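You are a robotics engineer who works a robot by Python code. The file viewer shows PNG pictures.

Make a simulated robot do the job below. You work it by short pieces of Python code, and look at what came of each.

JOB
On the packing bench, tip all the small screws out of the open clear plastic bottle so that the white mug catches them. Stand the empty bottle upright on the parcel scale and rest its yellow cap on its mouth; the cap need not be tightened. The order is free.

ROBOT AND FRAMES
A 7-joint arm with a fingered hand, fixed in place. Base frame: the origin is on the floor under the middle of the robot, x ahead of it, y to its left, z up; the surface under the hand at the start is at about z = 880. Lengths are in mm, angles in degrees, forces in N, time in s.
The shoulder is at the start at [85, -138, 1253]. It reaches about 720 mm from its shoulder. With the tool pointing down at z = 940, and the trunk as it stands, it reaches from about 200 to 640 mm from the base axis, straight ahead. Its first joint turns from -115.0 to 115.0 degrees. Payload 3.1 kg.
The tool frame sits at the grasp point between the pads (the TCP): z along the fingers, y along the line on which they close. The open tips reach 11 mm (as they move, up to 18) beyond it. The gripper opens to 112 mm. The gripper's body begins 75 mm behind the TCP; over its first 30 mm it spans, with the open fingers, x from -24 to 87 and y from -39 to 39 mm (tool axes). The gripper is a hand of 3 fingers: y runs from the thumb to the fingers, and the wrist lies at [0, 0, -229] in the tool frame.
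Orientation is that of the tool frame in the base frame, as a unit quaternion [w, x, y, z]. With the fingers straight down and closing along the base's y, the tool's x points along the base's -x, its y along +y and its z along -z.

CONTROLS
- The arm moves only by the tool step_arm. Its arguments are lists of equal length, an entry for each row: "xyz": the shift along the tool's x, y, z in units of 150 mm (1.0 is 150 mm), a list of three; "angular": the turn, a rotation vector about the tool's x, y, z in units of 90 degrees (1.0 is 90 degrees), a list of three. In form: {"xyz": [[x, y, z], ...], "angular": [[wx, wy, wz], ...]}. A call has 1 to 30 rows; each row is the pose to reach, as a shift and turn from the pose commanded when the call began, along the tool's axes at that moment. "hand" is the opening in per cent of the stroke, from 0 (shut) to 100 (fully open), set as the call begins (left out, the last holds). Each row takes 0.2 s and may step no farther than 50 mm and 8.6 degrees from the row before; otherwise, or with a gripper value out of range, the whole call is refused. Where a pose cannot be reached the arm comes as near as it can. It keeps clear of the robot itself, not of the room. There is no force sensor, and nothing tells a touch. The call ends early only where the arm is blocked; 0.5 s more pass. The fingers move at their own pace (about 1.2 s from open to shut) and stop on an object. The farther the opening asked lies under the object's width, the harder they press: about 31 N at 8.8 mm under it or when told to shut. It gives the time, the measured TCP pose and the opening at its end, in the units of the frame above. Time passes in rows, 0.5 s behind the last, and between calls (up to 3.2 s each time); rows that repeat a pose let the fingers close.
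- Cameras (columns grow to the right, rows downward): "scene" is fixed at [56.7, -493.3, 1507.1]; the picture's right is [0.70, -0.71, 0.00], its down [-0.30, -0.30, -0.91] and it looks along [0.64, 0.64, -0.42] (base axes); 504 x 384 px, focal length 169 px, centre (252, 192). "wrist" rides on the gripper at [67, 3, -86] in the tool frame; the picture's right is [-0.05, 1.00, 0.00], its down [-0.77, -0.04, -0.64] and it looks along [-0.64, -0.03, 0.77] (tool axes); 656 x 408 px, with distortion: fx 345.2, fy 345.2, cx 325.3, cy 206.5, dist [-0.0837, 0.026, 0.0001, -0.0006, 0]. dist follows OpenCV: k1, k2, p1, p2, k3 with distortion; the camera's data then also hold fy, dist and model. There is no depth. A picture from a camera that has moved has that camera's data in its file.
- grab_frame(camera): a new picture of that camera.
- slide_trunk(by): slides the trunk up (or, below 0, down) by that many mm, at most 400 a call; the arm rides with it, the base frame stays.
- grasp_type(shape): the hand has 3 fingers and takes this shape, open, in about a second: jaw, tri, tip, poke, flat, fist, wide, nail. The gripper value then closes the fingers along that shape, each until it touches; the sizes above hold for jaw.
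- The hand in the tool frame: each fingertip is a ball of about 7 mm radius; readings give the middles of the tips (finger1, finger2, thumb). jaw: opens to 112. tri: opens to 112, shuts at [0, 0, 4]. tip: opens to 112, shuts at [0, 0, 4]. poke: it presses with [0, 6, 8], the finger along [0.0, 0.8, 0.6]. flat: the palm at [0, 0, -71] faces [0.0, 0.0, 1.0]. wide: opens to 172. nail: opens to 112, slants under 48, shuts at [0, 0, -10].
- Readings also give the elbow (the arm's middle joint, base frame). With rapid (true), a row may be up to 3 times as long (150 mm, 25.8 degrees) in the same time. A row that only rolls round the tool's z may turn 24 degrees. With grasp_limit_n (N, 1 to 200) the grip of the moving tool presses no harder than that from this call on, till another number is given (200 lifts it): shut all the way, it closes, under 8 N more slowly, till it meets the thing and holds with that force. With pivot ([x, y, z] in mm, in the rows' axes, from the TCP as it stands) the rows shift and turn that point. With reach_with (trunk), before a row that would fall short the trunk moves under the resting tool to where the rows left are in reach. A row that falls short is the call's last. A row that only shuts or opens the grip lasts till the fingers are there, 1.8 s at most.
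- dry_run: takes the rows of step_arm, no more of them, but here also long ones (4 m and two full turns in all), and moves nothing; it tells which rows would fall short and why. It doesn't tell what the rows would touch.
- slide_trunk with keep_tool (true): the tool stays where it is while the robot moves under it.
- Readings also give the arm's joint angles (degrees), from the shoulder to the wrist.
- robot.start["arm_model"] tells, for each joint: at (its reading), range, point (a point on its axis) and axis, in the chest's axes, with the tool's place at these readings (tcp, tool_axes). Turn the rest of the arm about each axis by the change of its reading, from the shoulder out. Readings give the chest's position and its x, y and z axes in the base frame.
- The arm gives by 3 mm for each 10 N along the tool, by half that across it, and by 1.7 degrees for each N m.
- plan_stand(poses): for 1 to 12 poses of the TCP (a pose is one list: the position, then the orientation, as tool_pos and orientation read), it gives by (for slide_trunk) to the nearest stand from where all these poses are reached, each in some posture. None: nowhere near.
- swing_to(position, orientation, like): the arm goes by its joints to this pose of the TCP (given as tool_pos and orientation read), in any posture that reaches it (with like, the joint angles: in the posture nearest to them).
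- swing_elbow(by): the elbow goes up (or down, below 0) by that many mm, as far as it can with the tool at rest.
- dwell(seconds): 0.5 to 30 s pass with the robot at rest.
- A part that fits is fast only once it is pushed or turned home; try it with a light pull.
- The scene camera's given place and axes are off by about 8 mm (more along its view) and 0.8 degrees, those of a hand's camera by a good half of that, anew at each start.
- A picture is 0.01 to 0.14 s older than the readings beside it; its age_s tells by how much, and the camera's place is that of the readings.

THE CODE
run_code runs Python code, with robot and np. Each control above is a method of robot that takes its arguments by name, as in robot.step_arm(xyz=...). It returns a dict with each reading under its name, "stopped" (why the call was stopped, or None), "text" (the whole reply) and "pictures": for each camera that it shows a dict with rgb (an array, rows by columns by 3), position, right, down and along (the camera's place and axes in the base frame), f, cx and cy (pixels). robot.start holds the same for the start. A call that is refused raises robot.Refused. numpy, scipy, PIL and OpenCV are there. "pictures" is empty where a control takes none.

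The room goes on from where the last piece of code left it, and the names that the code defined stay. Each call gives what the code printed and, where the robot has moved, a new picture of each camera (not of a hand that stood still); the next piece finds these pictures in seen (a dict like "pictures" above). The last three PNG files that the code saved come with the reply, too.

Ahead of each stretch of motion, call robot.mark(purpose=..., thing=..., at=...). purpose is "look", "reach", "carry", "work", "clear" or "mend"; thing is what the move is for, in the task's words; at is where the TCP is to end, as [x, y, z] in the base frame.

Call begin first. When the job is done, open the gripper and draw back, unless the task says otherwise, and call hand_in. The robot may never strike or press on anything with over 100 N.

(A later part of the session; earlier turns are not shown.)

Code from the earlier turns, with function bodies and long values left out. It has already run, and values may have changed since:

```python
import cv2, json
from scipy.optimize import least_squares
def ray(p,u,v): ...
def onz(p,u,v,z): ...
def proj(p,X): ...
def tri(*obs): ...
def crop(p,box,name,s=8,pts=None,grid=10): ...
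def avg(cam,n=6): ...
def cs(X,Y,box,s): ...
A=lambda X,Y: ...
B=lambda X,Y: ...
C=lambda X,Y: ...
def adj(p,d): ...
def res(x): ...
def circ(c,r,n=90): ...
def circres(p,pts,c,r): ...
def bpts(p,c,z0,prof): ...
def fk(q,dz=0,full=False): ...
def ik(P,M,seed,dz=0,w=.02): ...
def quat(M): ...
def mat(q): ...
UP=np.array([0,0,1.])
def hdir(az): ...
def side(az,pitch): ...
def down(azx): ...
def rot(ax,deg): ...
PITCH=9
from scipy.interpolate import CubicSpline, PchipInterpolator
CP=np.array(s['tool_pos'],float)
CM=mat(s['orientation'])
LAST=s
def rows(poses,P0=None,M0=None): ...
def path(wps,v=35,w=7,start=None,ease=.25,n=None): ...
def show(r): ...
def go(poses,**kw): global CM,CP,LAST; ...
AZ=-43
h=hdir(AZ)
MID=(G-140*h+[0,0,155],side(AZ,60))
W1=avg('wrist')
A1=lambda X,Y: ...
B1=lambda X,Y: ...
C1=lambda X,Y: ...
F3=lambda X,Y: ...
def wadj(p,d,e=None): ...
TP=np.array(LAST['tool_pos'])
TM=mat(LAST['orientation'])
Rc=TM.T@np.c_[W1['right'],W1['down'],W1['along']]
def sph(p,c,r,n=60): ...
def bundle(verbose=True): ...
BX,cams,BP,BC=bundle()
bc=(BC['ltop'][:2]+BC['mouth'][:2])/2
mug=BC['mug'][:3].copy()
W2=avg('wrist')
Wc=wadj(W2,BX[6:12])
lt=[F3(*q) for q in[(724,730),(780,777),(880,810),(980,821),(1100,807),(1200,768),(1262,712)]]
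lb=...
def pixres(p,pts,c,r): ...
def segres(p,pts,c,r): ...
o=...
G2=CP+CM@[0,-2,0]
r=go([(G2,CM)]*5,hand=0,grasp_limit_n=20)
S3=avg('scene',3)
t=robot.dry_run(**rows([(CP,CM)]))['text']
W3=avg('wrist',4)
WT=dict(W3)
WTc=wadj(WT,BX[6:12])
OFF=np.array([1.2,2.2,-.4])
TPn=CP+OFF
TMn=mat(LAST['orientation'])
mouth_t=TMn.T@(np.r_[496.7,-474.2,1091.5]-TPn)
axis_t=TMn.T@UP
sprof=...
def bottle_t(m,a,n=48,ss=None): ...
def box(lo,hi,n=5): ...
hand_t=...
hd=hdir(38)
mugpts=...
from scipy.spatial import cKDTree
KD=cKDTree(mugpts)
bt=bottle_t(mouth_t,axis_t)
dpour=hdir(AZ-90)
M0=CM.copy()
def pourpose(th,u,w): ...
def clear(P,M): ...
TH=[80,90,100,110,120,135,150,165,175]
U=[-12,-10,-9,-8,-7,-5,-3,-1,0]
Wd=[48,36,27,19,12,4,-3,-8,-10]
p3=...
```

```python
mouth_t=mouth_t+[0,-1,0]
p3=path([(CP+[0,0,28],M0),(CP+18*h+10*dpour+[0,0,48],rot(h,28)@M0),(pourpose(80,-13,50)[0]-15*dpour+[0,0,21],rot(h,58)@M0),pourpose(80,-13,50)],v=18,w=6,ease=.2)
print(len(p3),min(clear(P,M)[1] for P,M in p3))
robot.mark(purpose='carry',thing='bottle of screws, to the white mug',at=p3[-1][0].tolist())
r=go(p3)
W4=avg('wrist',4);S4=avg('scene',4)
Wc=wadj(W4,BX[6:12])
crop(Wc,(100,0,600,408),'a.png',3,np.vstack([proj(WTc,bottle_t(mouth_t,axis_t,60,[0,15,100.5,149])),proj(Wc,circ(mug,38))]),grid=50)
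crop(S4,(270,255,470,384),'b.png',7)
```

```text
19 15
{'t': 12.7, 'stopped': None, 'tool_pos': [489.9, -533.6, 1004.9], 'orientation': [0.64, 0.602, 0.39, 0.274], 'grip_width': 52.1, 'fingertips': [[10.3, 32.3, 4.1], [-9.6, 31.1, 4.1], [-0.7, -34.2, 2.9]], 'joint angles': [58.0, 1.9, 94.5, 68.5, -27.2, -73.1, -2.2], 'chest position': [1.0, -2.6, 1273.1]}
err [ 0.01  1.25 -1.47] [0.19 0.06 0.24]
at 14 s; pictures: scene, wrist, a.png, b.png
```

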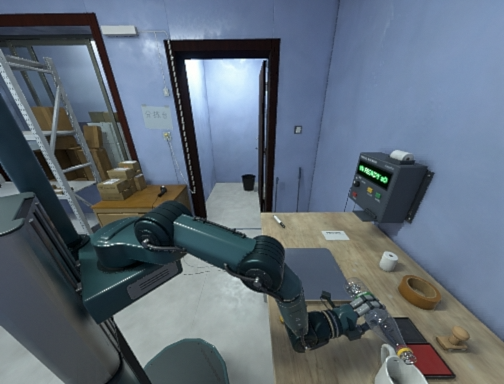

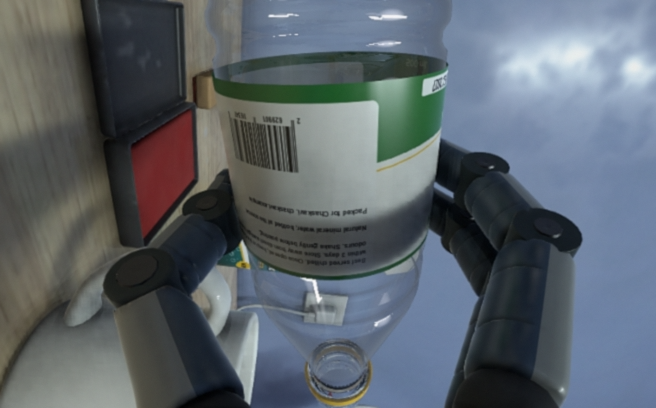

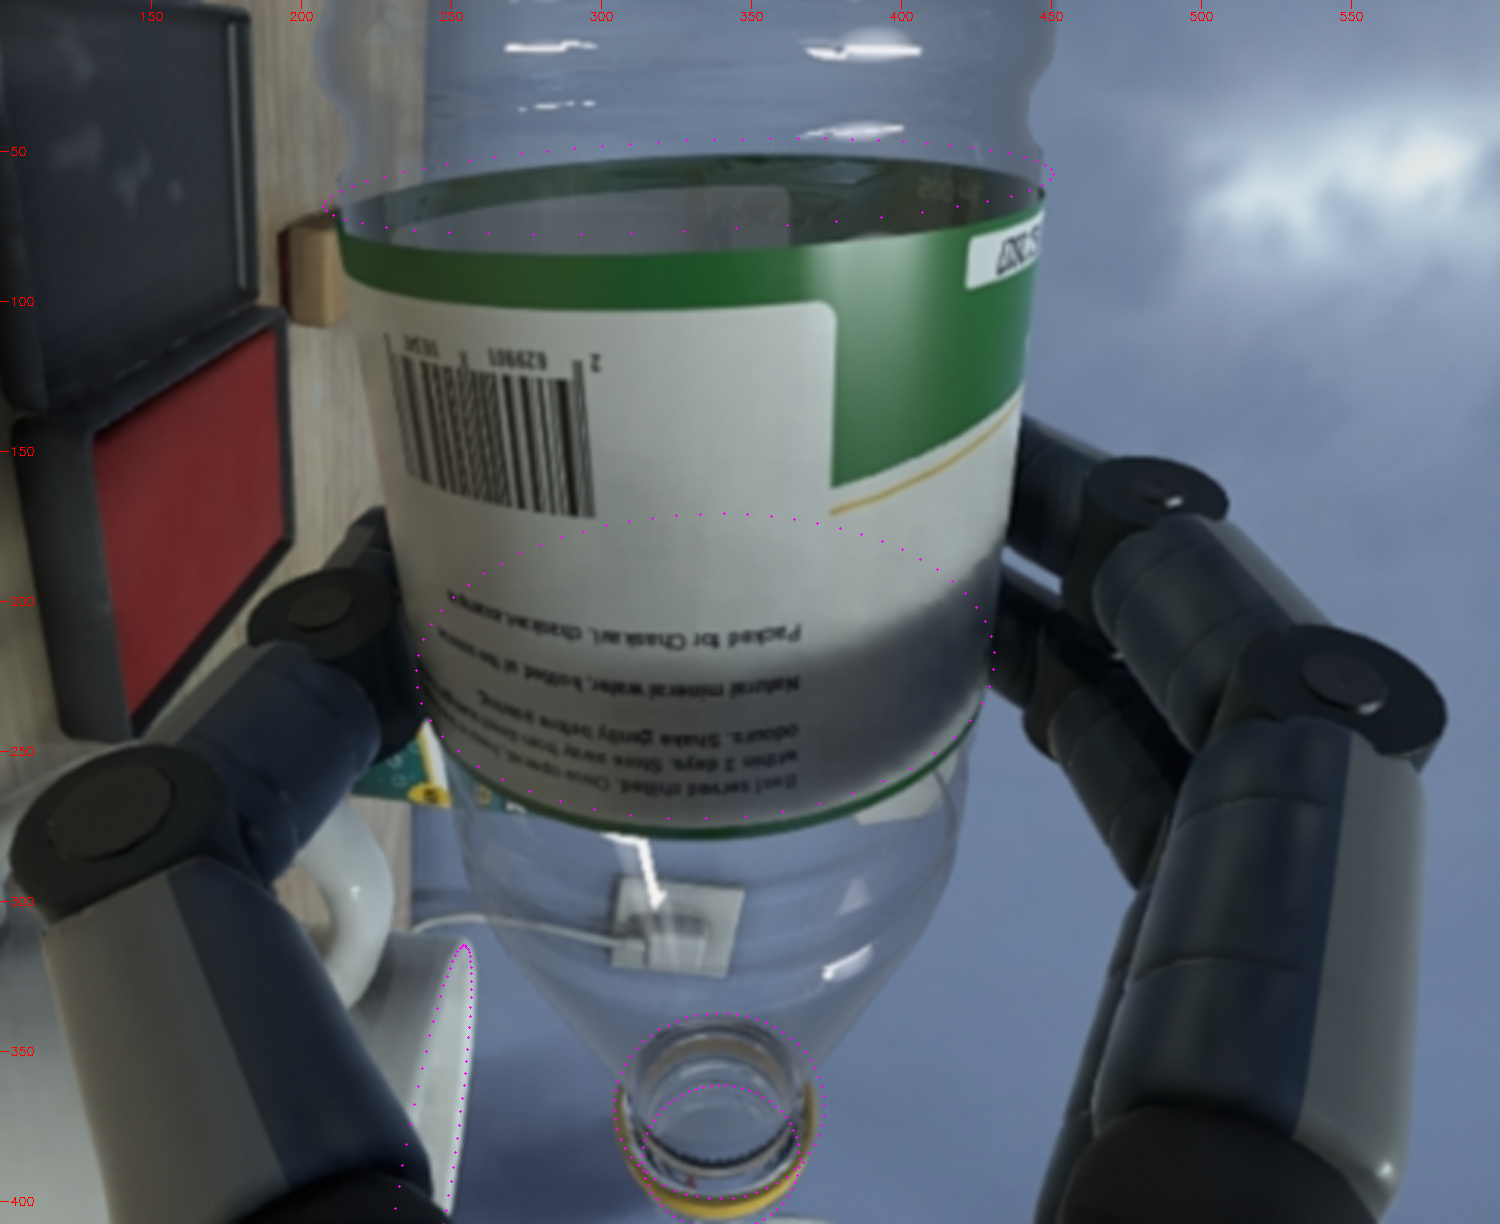

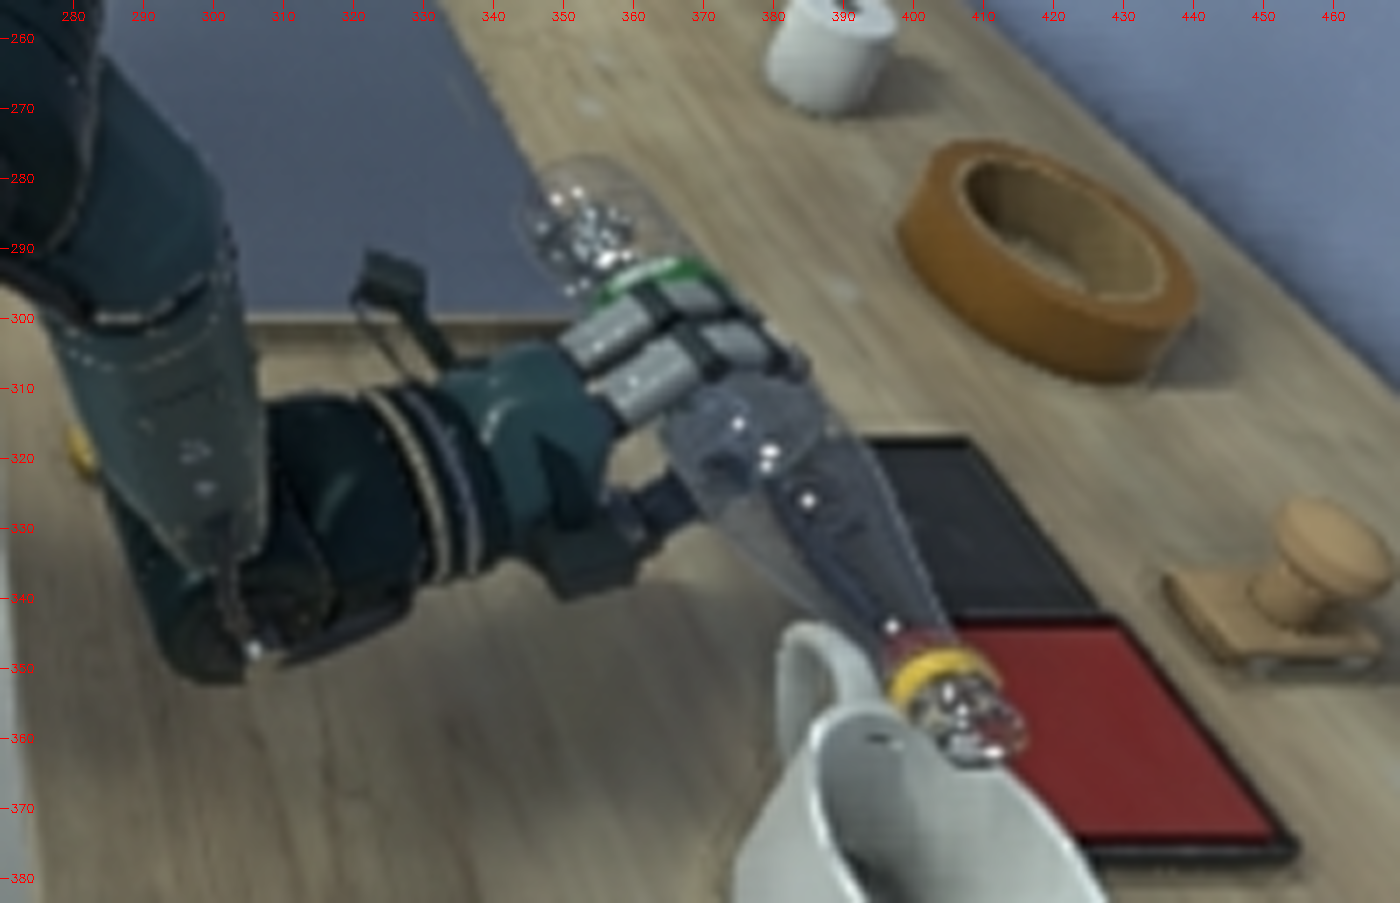

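```python
mouth_t=mouth_t+[0,0.5,-2.5]
Mr=mat(LAST['orientation']);mw=np.array(LAST['tool_pos'])+Mr@mouth_t
print('mouth',mw,'u,n',(mw-mug)@dpour,(mw-mug)@h,'scene pred',proj(cams['S'],mw),'seen (408.7,358.3)', 'ray at z',onz(cams['S'],408.7,358.3,mw[2]))
OFF=np.array([.6,1.6,-1.])
TH=[80,90,100,110,120,135,150,165,175];U=[-13,-10,-9,-8,-7,-5,-3,-1,0];Wd=[50,37,28,20,13,5,-2,-7,-9]
fU=PchipInterpolator(TH,U);fW=PchipInterpolator(TH,Wd)
pp=lambda th:pourpose(th,float(fU(th)),float(fW(th)))
ths=[82,86,90,94,97,100]+list(np.arange(102,131,2.))
p4=[pp(t) for t in ths]
bt=bottle_t(mouth_t,axis_t);print([clear(*p)[0] for p in p4])
robot.mark(purpose='work',thing='tip the small screws into the white mug',at=p4[-1][0].tolist())
r=go(p4,grasp_limit_n=13)
W5=avg('wrist',2);S5=avg('scene',2)
crop(W5,(100,0,600,408),'a.png',3,grid=50)
crop(S5,(290,235,490,384),'b.png',7)
```

```text
mouth [ 415.39 -608.87 1022.4 ] u,n -11.157715298482945 -2.1858113808477566 scene pred [[409.99 360.7 ]] seen (408.7,358.3) ray at z [ 418.55 -606.48 1022.4 ]
[24, 22, 20, 19, 18, 16, 15, 14, 14, 13, 12, 11, 11, 10, 10, 9, 9, 9, 9, 9, 9]
{'t': 18.3, 'stopped': None, 'tool_pos': [471.9, -556.5, 1049.9], 'orientation': [0.507, 0.667, 0.084, 0.539], 'grip_width': 52.7, 'fingertips': [[10.3, 32.3, 4.1], [-9.6, 31.1, 4.1], [-0.2, -36.0, 2.7]], 'joint angles': [61.1, 0.6, 91.3, 70.2, -26.0, -78.9, 47.7], 'chest position': [0.8, -2.8, 1273.1]}
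err [ 0.94  2.32 -1.38] [0.1  0.27 0.  ]
at 19 s; pictures: scene, wrist, a.png, b.png
```

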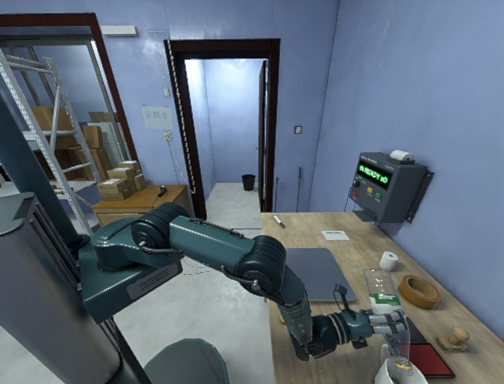

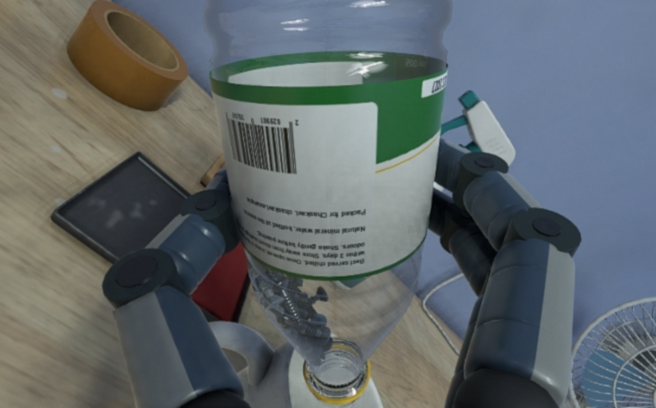

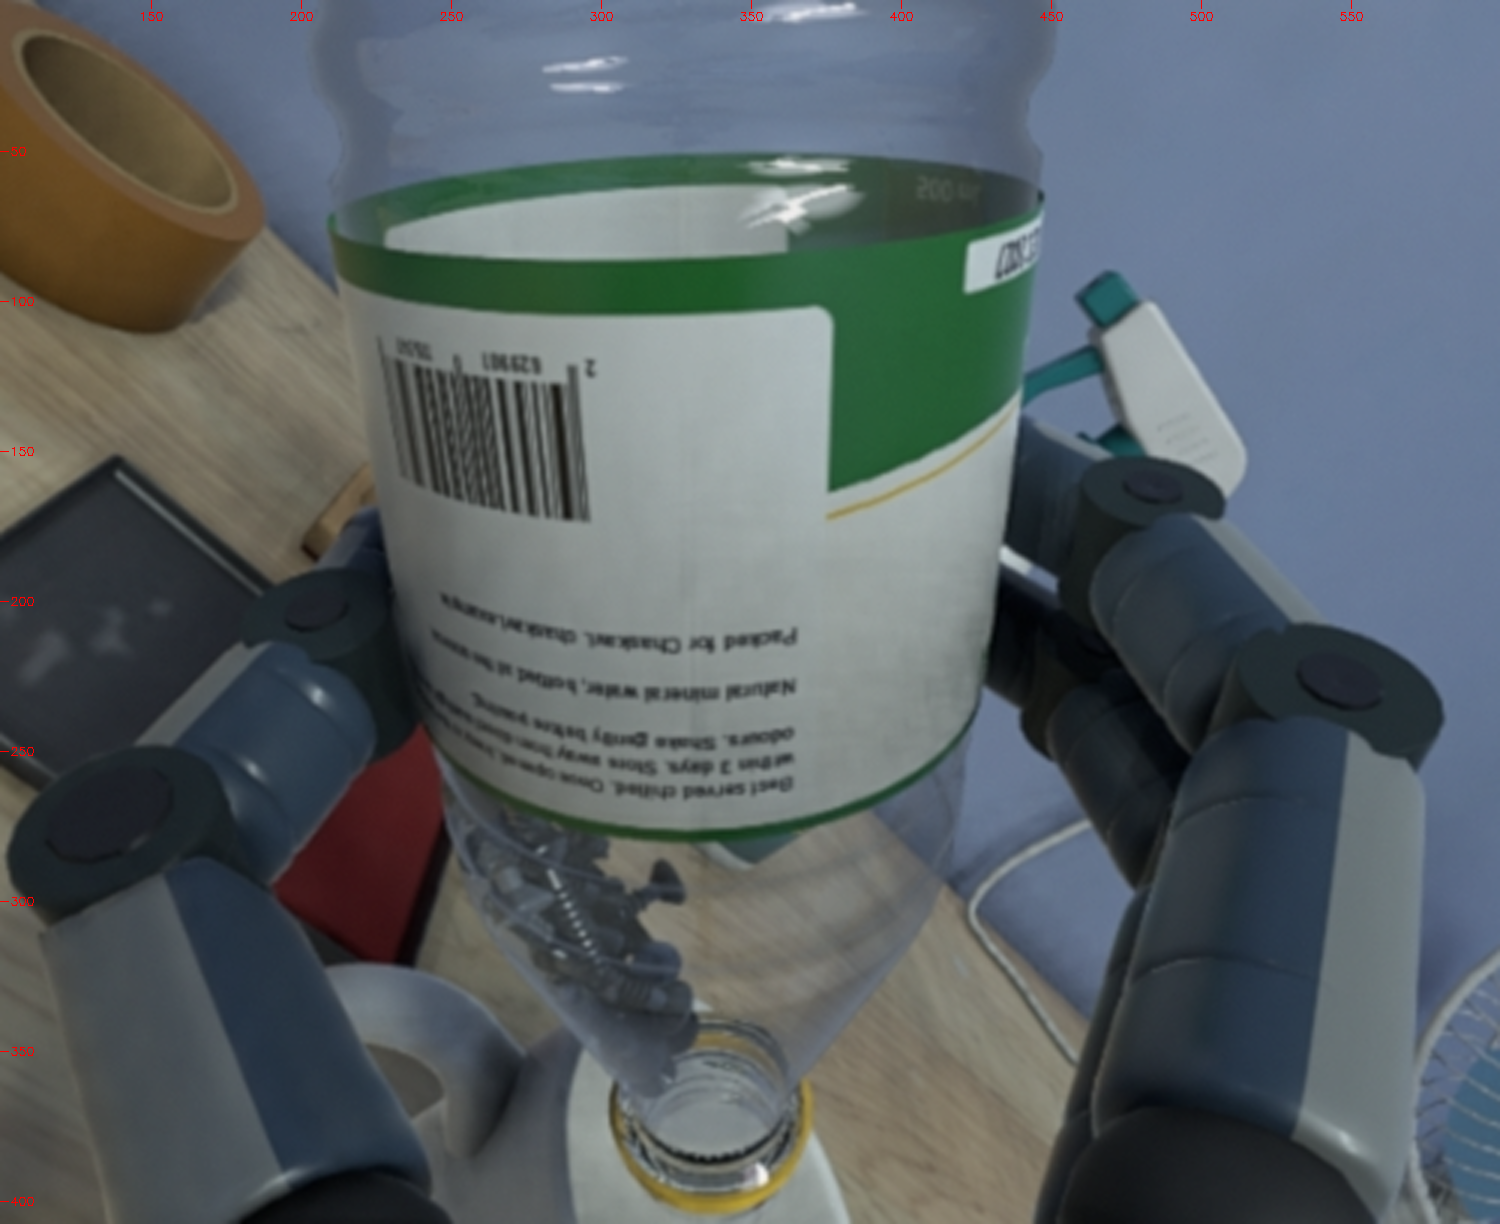

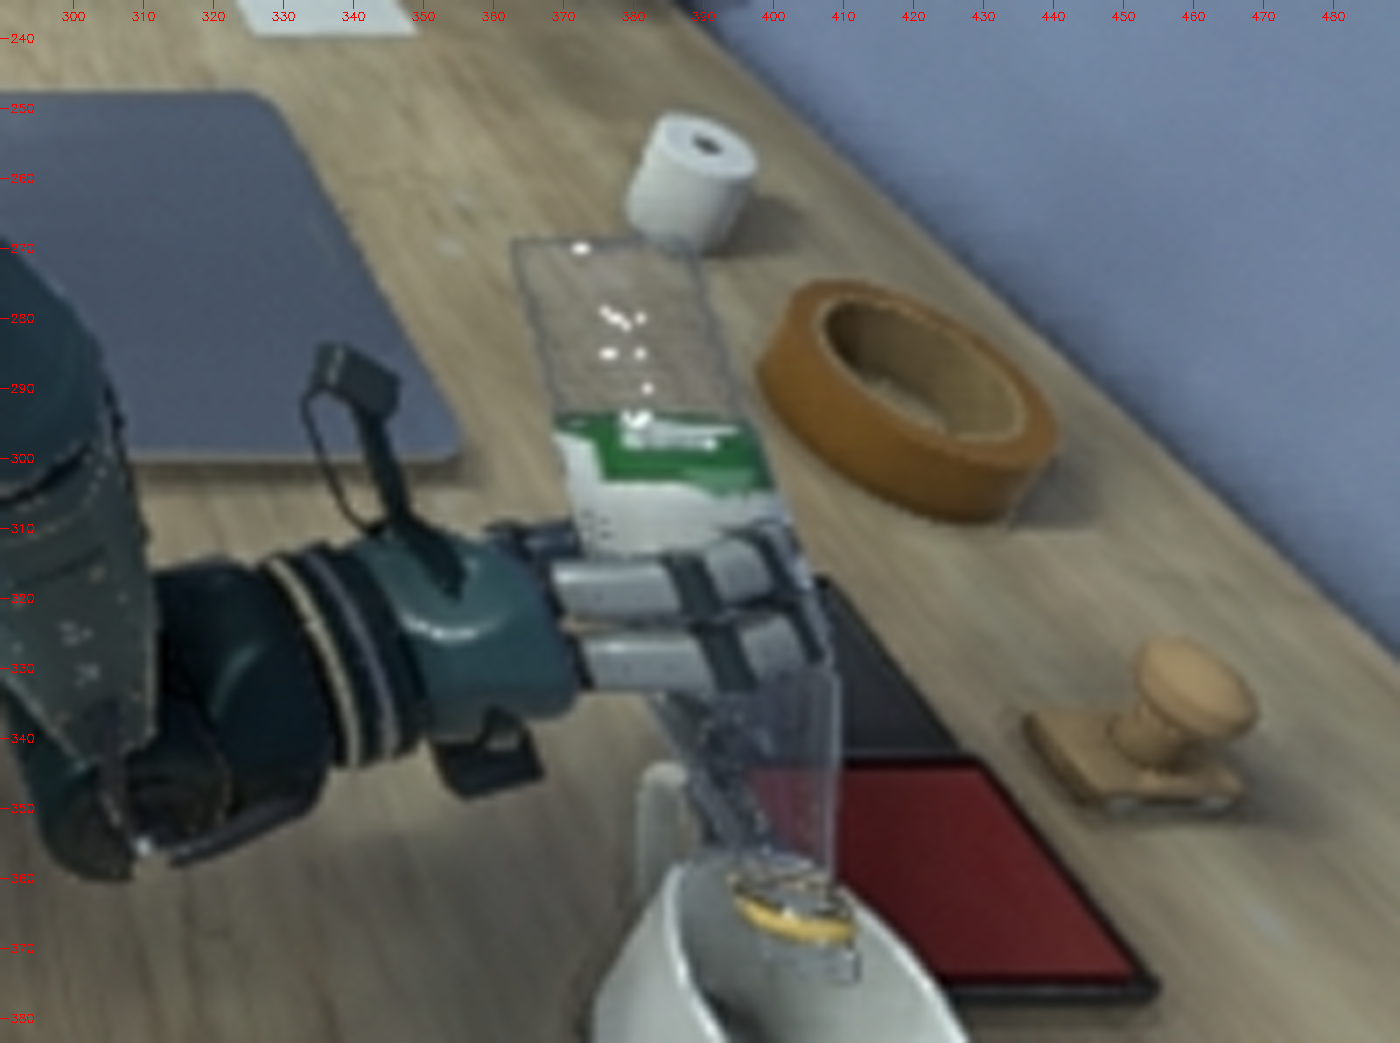

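```python
ths=list(np.linspace(131.4,170,28))
p5=[pp(t) for t in ths];print([clear(*p)[0] for p in p5])
robot.mark(purpose='work',thing='tip the small screws into the white mug',at=p5[-1][0].tolist())
r=go(p5)
W6=avg('wrist',2);S6=avg('scene',2)
crop(W6,(100,0,600,408),'a.png',3,grid=50)
crop(S6,(290,235,490,384),'b.png',7)
```

```text
[9, 9, 9, 9, 9, 9, 10, 10, 10, 10, 10, 11, 11, 11, 12, 12, 12, 13, 13, 14, 14, 15, 15, 15, 16, 16, 17, 17]
{'t': 24.5, 'stopped': None, 'tool_pos': [422.3, -608.4, 1071.4], 'orientation': [0.33, 0.628, -0.173, 0.683], 'grip_width': 52.7, 'fingertips': [[10.3, 32.3, 4.1], [-9.6, 31.1, 4.1], [-0.2, -36.0, 2.7]], 'joint angles': [66.5, 0.9, 91.7, 64.5, -26.4, -77.3, 90.1], 'chest position': [0.6, -2.4, 1272.6]}
err [-1.52  0.96 -0.37] [-0.08  0.3   0.19]
at 24 s; pictures: scene, wrist, a.png, b.png
```

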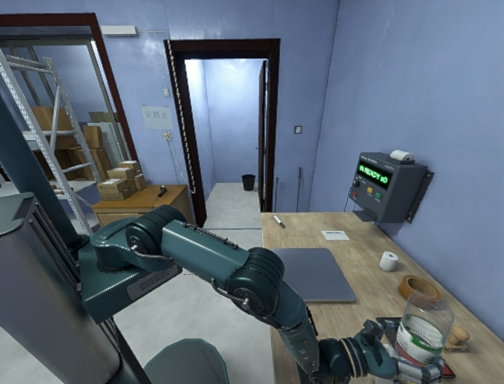

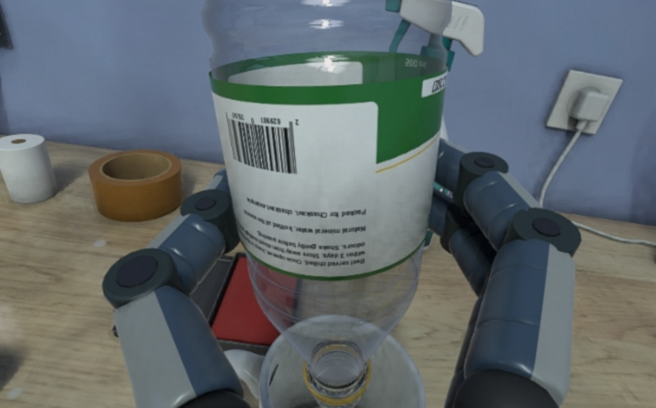

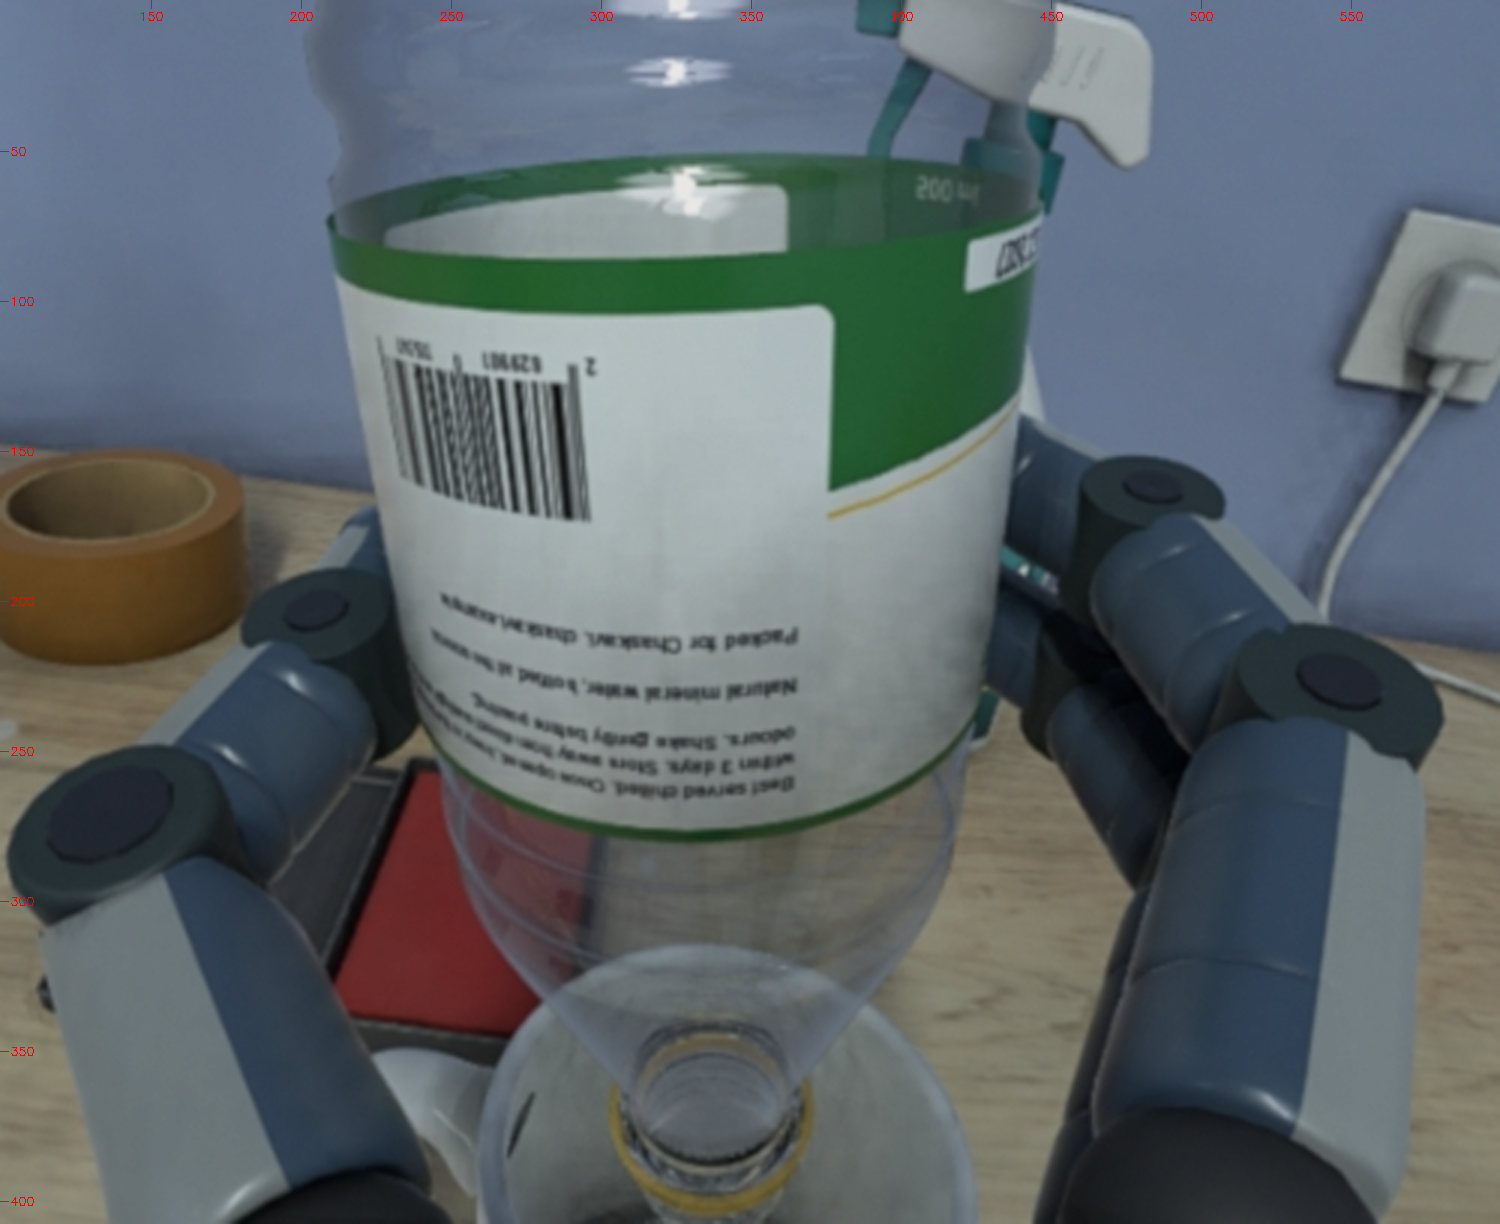

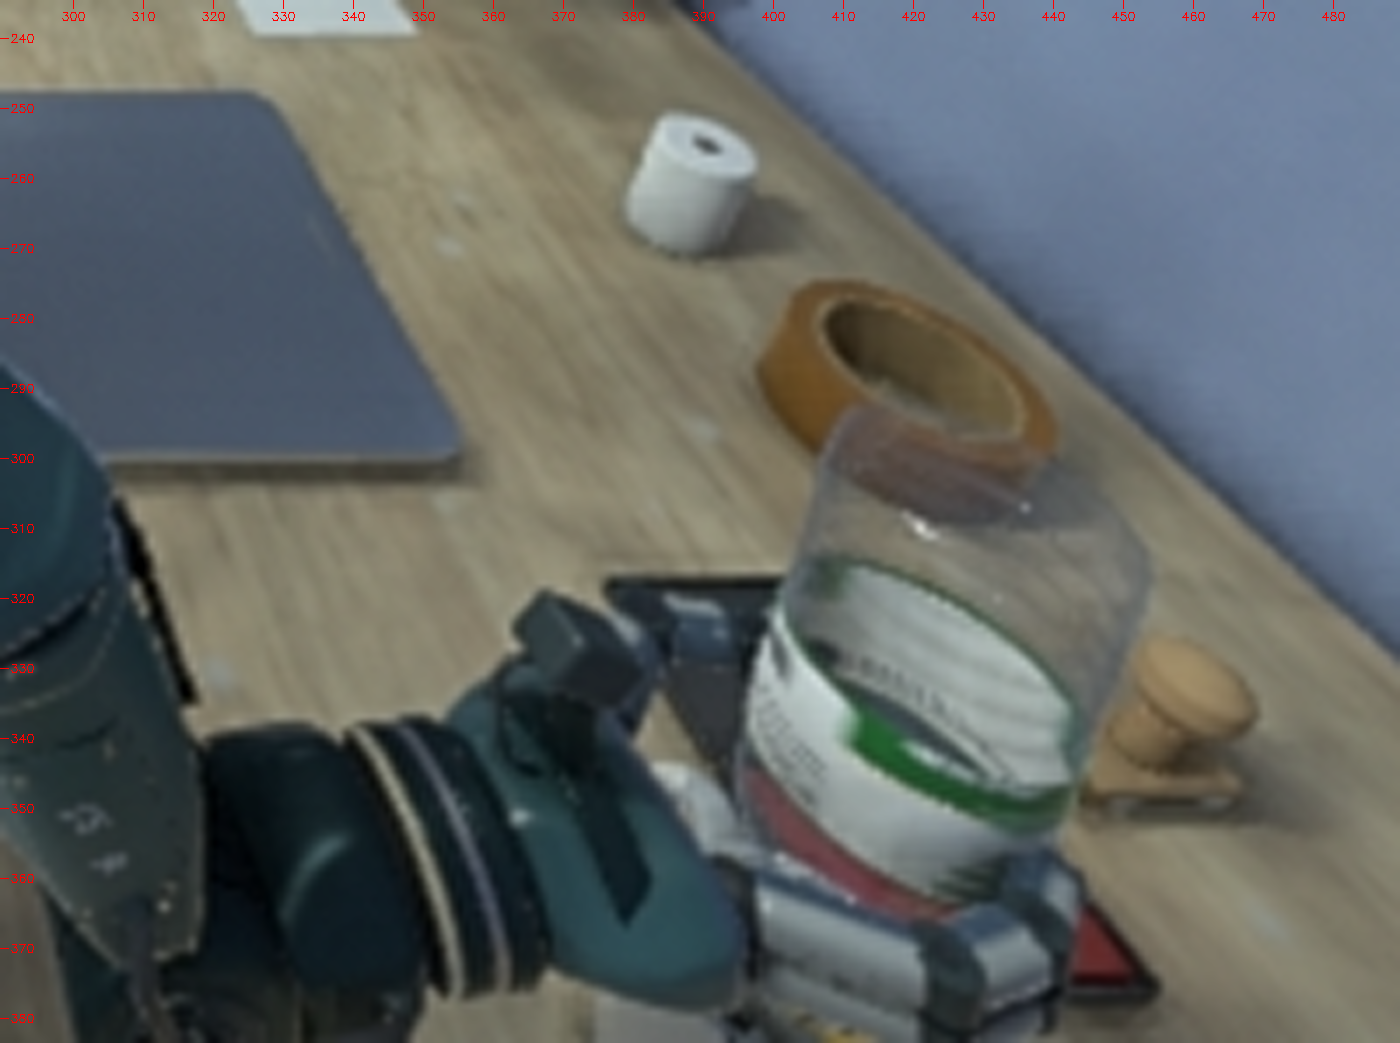

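```python
from scipy.ndimage import gaussian_filter, map_coordinates
Wc=wadj(W6,BX[6:12]);P=onz(Wc,100+42/3,990/3,886);print('dark spot on bench',P,'in scene0',proj(cams['S'],P),'(ink pad lid corner at 375.5,317)')
def rays(p,U):
    if 'dist' in p:
        K=np.array([[p['f'],0,p['cx']],[0,p['fy'],p['cy']],[0,0,1.]]);xy=cv2.undistortPoints(U.reshape(-1,1,2).astype(float),K,np.array(p['dist'],float)).reshape(-1,2)
    else: xy=(U-[p['cx'],p['cy']])/p['f']
    return xy[:,:1]*p['right']+xy[:,1:]*p['down']+p['along']
def ncc_z(S,W,bx,zs,sig=1.3):
    U=np.array(np.meshgrid(np.arange(bx[0],bx[2]),np.arange(bx[1],bx[3]))).reshape(2,-1).T;D=rays(S,U)
    a=S['rgb'].astype(float)[U[:,1],U[:,0]];g=[gaussian_filter(W['rgb'][...,k].astype(float),sig) for k in range(3)]
    A_=np.c_[np.ones(len(U)),U];hp=lambda v:v-A_@np.linalg.lstsq(A_,v,rcond=None)[0]
    a=hp(a);best=[]
    for z in zs:
      X=S['position']+D*((z-S['position'][2])/D[:,2])[:,None];m=-1
      for dl in np.arange(-2,2.1,.5):
        uv=proj(W,X+dl*hdir(-45));b=hp(np.stack([map_coordinates(k,[uv[:,1],uv[:,0]],order=1) for k in g],1))
        m=max(m,(a*b).sum()/np.sqrt((a*a).sum()*(b*b).sum()))
      best.append(m)
    i=int(np.argmax(best));return zs[i],round(best[i],3)
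zs=np.arange(868,916,.5)
for nm,bx in dict(disp=(273,260,287,279),T=(277,282,288,293),dark=(291,327,302,337),grey=(315,326,327,337),spot23=(349,259,361,272),spot4=(385,291,395,301),cap=(277,309,292,326)).items():
    print(nm,ncc_z(cams['S'],cams['W0'],bx,zs))
crop(W6,(250,300,430,408),'a.png',8)
```

```text
dark spot on bench [ 581.54 -548.45  886.  ] in scene0 [[375.57 316.63]] (ink pad lid corner at 375.5,317)
disp (np.float64(903.0), np.float64(0.971))
T (np.float64(905.0), np.float64(0.699))
dark (np.float64(879.5), np.float64(0.989))
grey (np.float64(880.0), np.float64(0.976))
spot23 (np.float64(879.0), np.float64(0.946))
spot4 (np.float64(878.5), np.float64(0.794))
cap (np.float64(889.0), np.float64(0.901))
at 24 s; pictures: a.png
```

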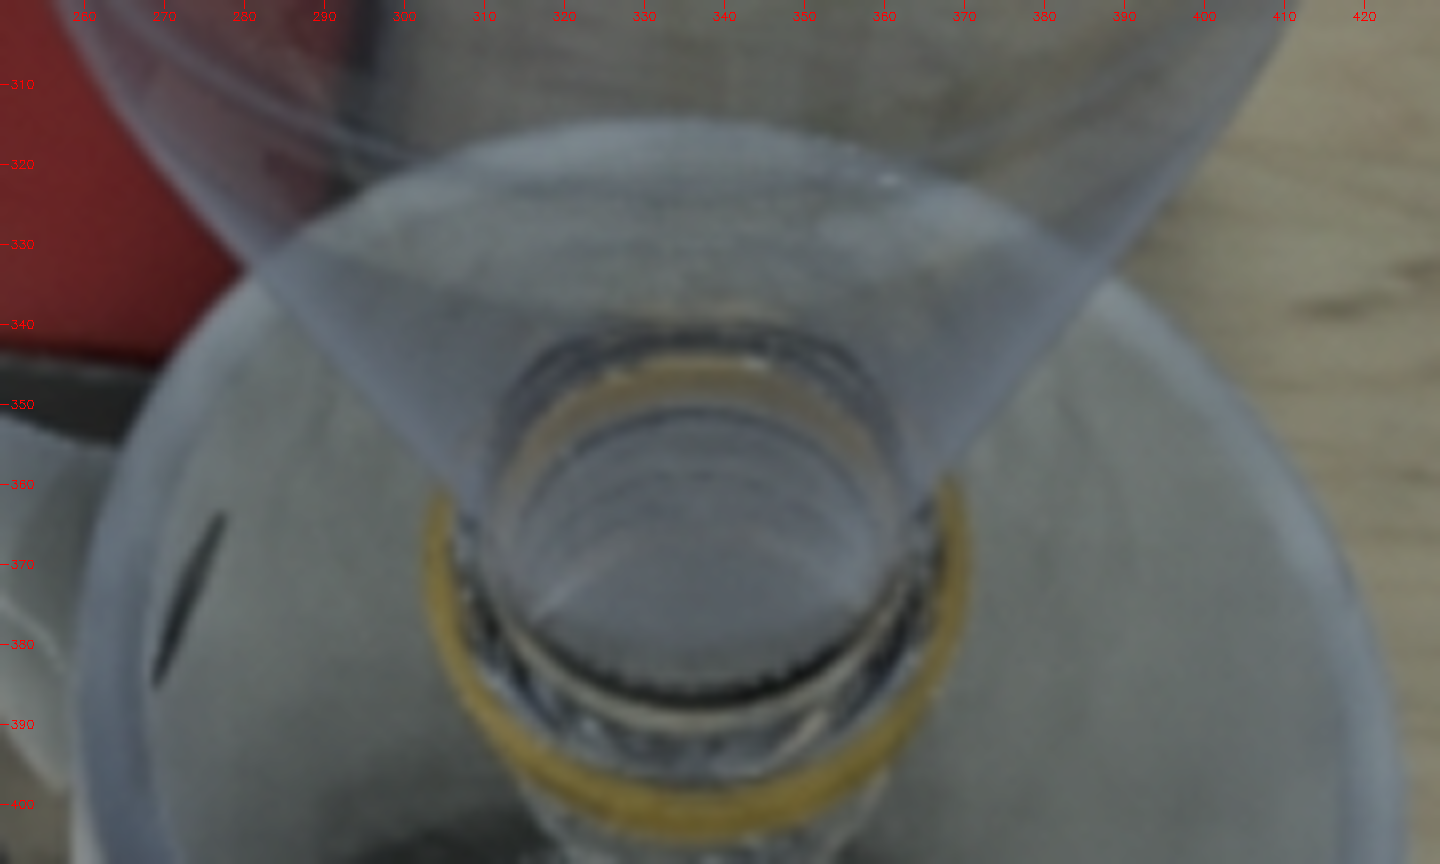

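```python
AZ2=-23;h2=hdir(AZ2);Ms=side(AZ2,PITCH)
PS=np.array([550,-296,1007.5])
def ori(az,th): return rot(hdir(az),th)@side(az,PITCH)
wp=[pourpose(160,-5,14),(np.array([476,-545,1092.]),ori(-41,122)),(np.array([516,-440,1080.]),ori(-34,72)),(np.array([544,-330,1052.]),ori(-26,20)),(PS+[0,0,12],Ms)]
p6=path(wp,v=26,w=7.6,ease=.18)
print(len(p6))
q=np.array(LAST['joint angles'])
for P,M in p6:
    q,e=ik(P,M,q,0,.05);print(P,round(np.degrees(np.arccos((M@axis_t)[2]))),clear(P,M),q,round(e,1))
print(robot.dry_run(**rows(p6))['text'])
```

```text
28
[ 425.05 -608.08 1073.36] 169 (17, 50, 84, None) [ 66.26   0.84  91.86  64.09 -26.16 -77.14  89.65] 0.0
[ 428.75 -604.22 1078.42] 167 (17, 55, 90, None) [ 65.82   0.86  90.16  66.58 -26.   -77.76  87.01] 0.0
[ 434.64 -597.99 1085.99] 164 (20, 62, 98, None) [ 65.13   0.88  87.64  70.18 -25.81 -78.56  82.75] 0.0
[ 441.52 -590.15 1089.52] 158 (22, 66, 104, None) [ 64.37   0.89  86.01  72.84 -25.86 -79.23  77.1 ] 0.0
[ 449.04 -581.46 1090.45] 152 (25, 69, 109, None) [ 63.61   0.91  84.93  74.82 -26.26 -79.67  70.13] 0.0
[ 456.52 -572.75 1091.2 ] 144 (30, 71, 112, None) [ 62.93   0.93  83.83  76.69 -26.96 -79.86  62.51] 0.0
[ 463.34 -564.27 1091.67] 137 (37, 72, 115, None) [ 62.32   0.95  82.7   78.53 -27.76 -79.89  54.94] 0.0
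[ 469.81 -555.16 1091.93] 129 (45, 75, 120, None) [ 61.69   0.96  81.43  80.67 -28.49 -79.9   47.3 ] 0.0
[ 476.28 -544.51 1092.  ] 122 (53, 79, 126, None) [ 60.94   0.94  79.96  83.34 -28.96 -80.02  39.45] 0.0
[ 482.79 -531.75 1091.56] 114 (62, 85, 132, 197) [ 60.12   0.86  78.43  86.41 -29.32 -80.36  31.42] 0.0
[ 489.18 -517.26 1090.43] 107 (72, 92, 130, 178) [ 59.28   0.69  76.98  89.61 -29.7  -80.84  23.33] 0.0
[ 495.39 -501.54 1088.75] 100 (83, 97, 130, 164) [ 58.4    0.45  75.61  92.89 -29.98 -81.38  15.15] 0.0
[ 501.37 -485.06 1086.67] 92 (96, 103, 130, 152) [ 57.45   0.15  74.33  96.19 -30.01 -81.96   6.89] 0.0
[ 507.05 -468.28 1084.31] 85 (111, 109, 127, 139) [ 56.39  -0.19  73.17  99.43 -29.7  -82.58  -1.45] 0.0
[ 512.39 -451.66 1081.81] 78 (127, 116, 124, 125) [ 55.22  -0.56  72.18 102.53 -28.98 -83.29  -9.85] 0.0
[ 517.32 -435.66 1079.31] 70 (145, 124, 122, 112) [ 53.93  -0.95  71.42 105.4  -27.8  -84.15 -18.28] 0.0
[ 522.02 -419.63 1076.68] 63 (163, 132, 122, 99) [ 52.61  -1.41  70.81 108.09 -26.48 -85.1  -26.64] 0.0
[ 526.52 -403.41 1073.75] 55 (177, 142, 110, 87) [ 51.26  -1.94  70.36 110.6  -25.07 -86.06 -34.89] 0.0
[ 530.8  -387.22 1070.41] 48 (191, 153, 98, 75) [ 49.88  -2.53  70.1  112.89 -23.52 -87.05 -43.03] 0.0
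[ 534.79 -371.26 1066.53] 41 (205, 164, 88, 65) [ 48.44  -3.18  70.08 114.91 -21.8  -88.09 -51.05] 0.0
[ 538.46 -355.74 1062.  ] 33 (219, 176, 79, 56) [ 46.97  -3.87  70.34 116.62 -19.89 -89.21 -58.95] 0.0
[ 541.75 -340.88 1056.7 ] 26 (233, 189, 70, 47) [ 45.46  -4.59  70.95 117.94 -17.79 -90.44 -66.72] 0.0
[ 544.62 -326.88 1050.35] 19 (243, 199, 62, 39) [ 43.93  -5.32  72.01 118.77 -15.54 -91.8  -74.33] 0.0
[ 546.82 -315.22 1041.26] 12 (248, 206, 54, 31) [ 42.64  -5.99  74.06 118.44 -13.57 -93.3  -81.04] 0.0
[ 548.32 -306.61 1032.17] 7 (251, 211, 46, 23) [ 41.68  -6.51  76.27 117.51 -12.1  -94.53 -86.17] 0.0
[ 549.29 -300.66 1025.16] 3 (252, 215, 40, 17) [ 41.01  -6.89  78.01 116.62 -11.06 -95.37 -89.79] 0.0
[ 549.83 -297.16 1020.91] 1 (252, 217, 37, 14) [ 40.61  -7.12  79.07 116.03 -10.43 -95.84 -91.94] 0.0
[ 550.  -296.  1019.5] 0 (252, 218, 36, 13) [ 40.48  -7.19  79.42 115.83 -10.22 -96.   -92.66] 0.0
every row is in reach
fingertips at the last pose, as now bent (base frame): [[564.0, -266.0, 1008.0], [567.0, -268.0, 1028.0], [538.0, -329.0, 1019.0]]
at 24 s; pictures: scene, wrist
```

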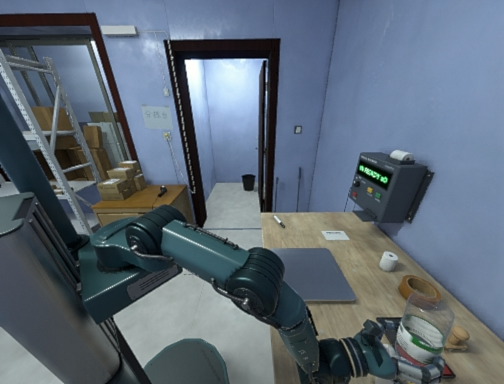

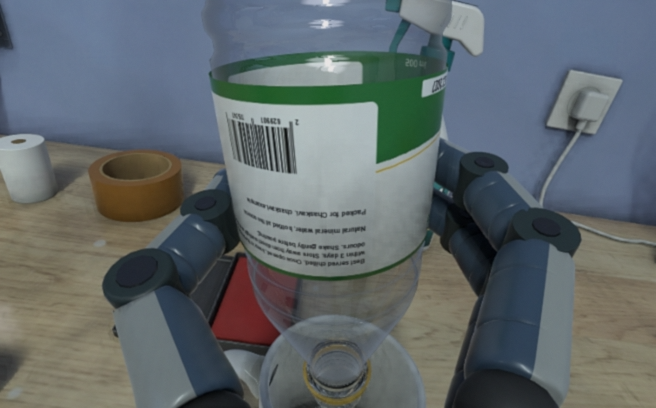

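```python
robot.mark(purpose='carry',thing='empty bottle, onto the parcel scale',at=PS.tolist())
r=go(p6)
W7=avg('wrist',3);S7=avg('scene',6)
Pn=CP+OFF
pts=proj(cams['S'],Pn+bottle_t(mouth_t+[0,0,1],axis_t,40,[0,15,211])@CM.T)
crop(S7,(255,205,375,305),'a.png',11,pts)
crop(S7,(290,260,470,384),'b.png',8)
```

```text
{'t': 30.5, 'stopped': None, 'tool_pos': [549.1, -293.5, 1018.5], 'orientation': [0.635, 0.15, 0.746, -0.129], 'grip_width': 52.6, 'fingertips': [[10.3, 32.3, 4.1], [-9.6, 31.1, 4.1], [-0.2, -36.0, 2.7]], 'joint angles': [38.5, -3.9, 79.6, 116.4, -11.7, -96.6, -93.4], 'chest position': [2.4, 1.0, 1272.2]}
err [-0.9  2.5 -1. ] [-0.04  0.2   0.17]
at 30 s; pictures: scene, wrist, a.png, b.png
```

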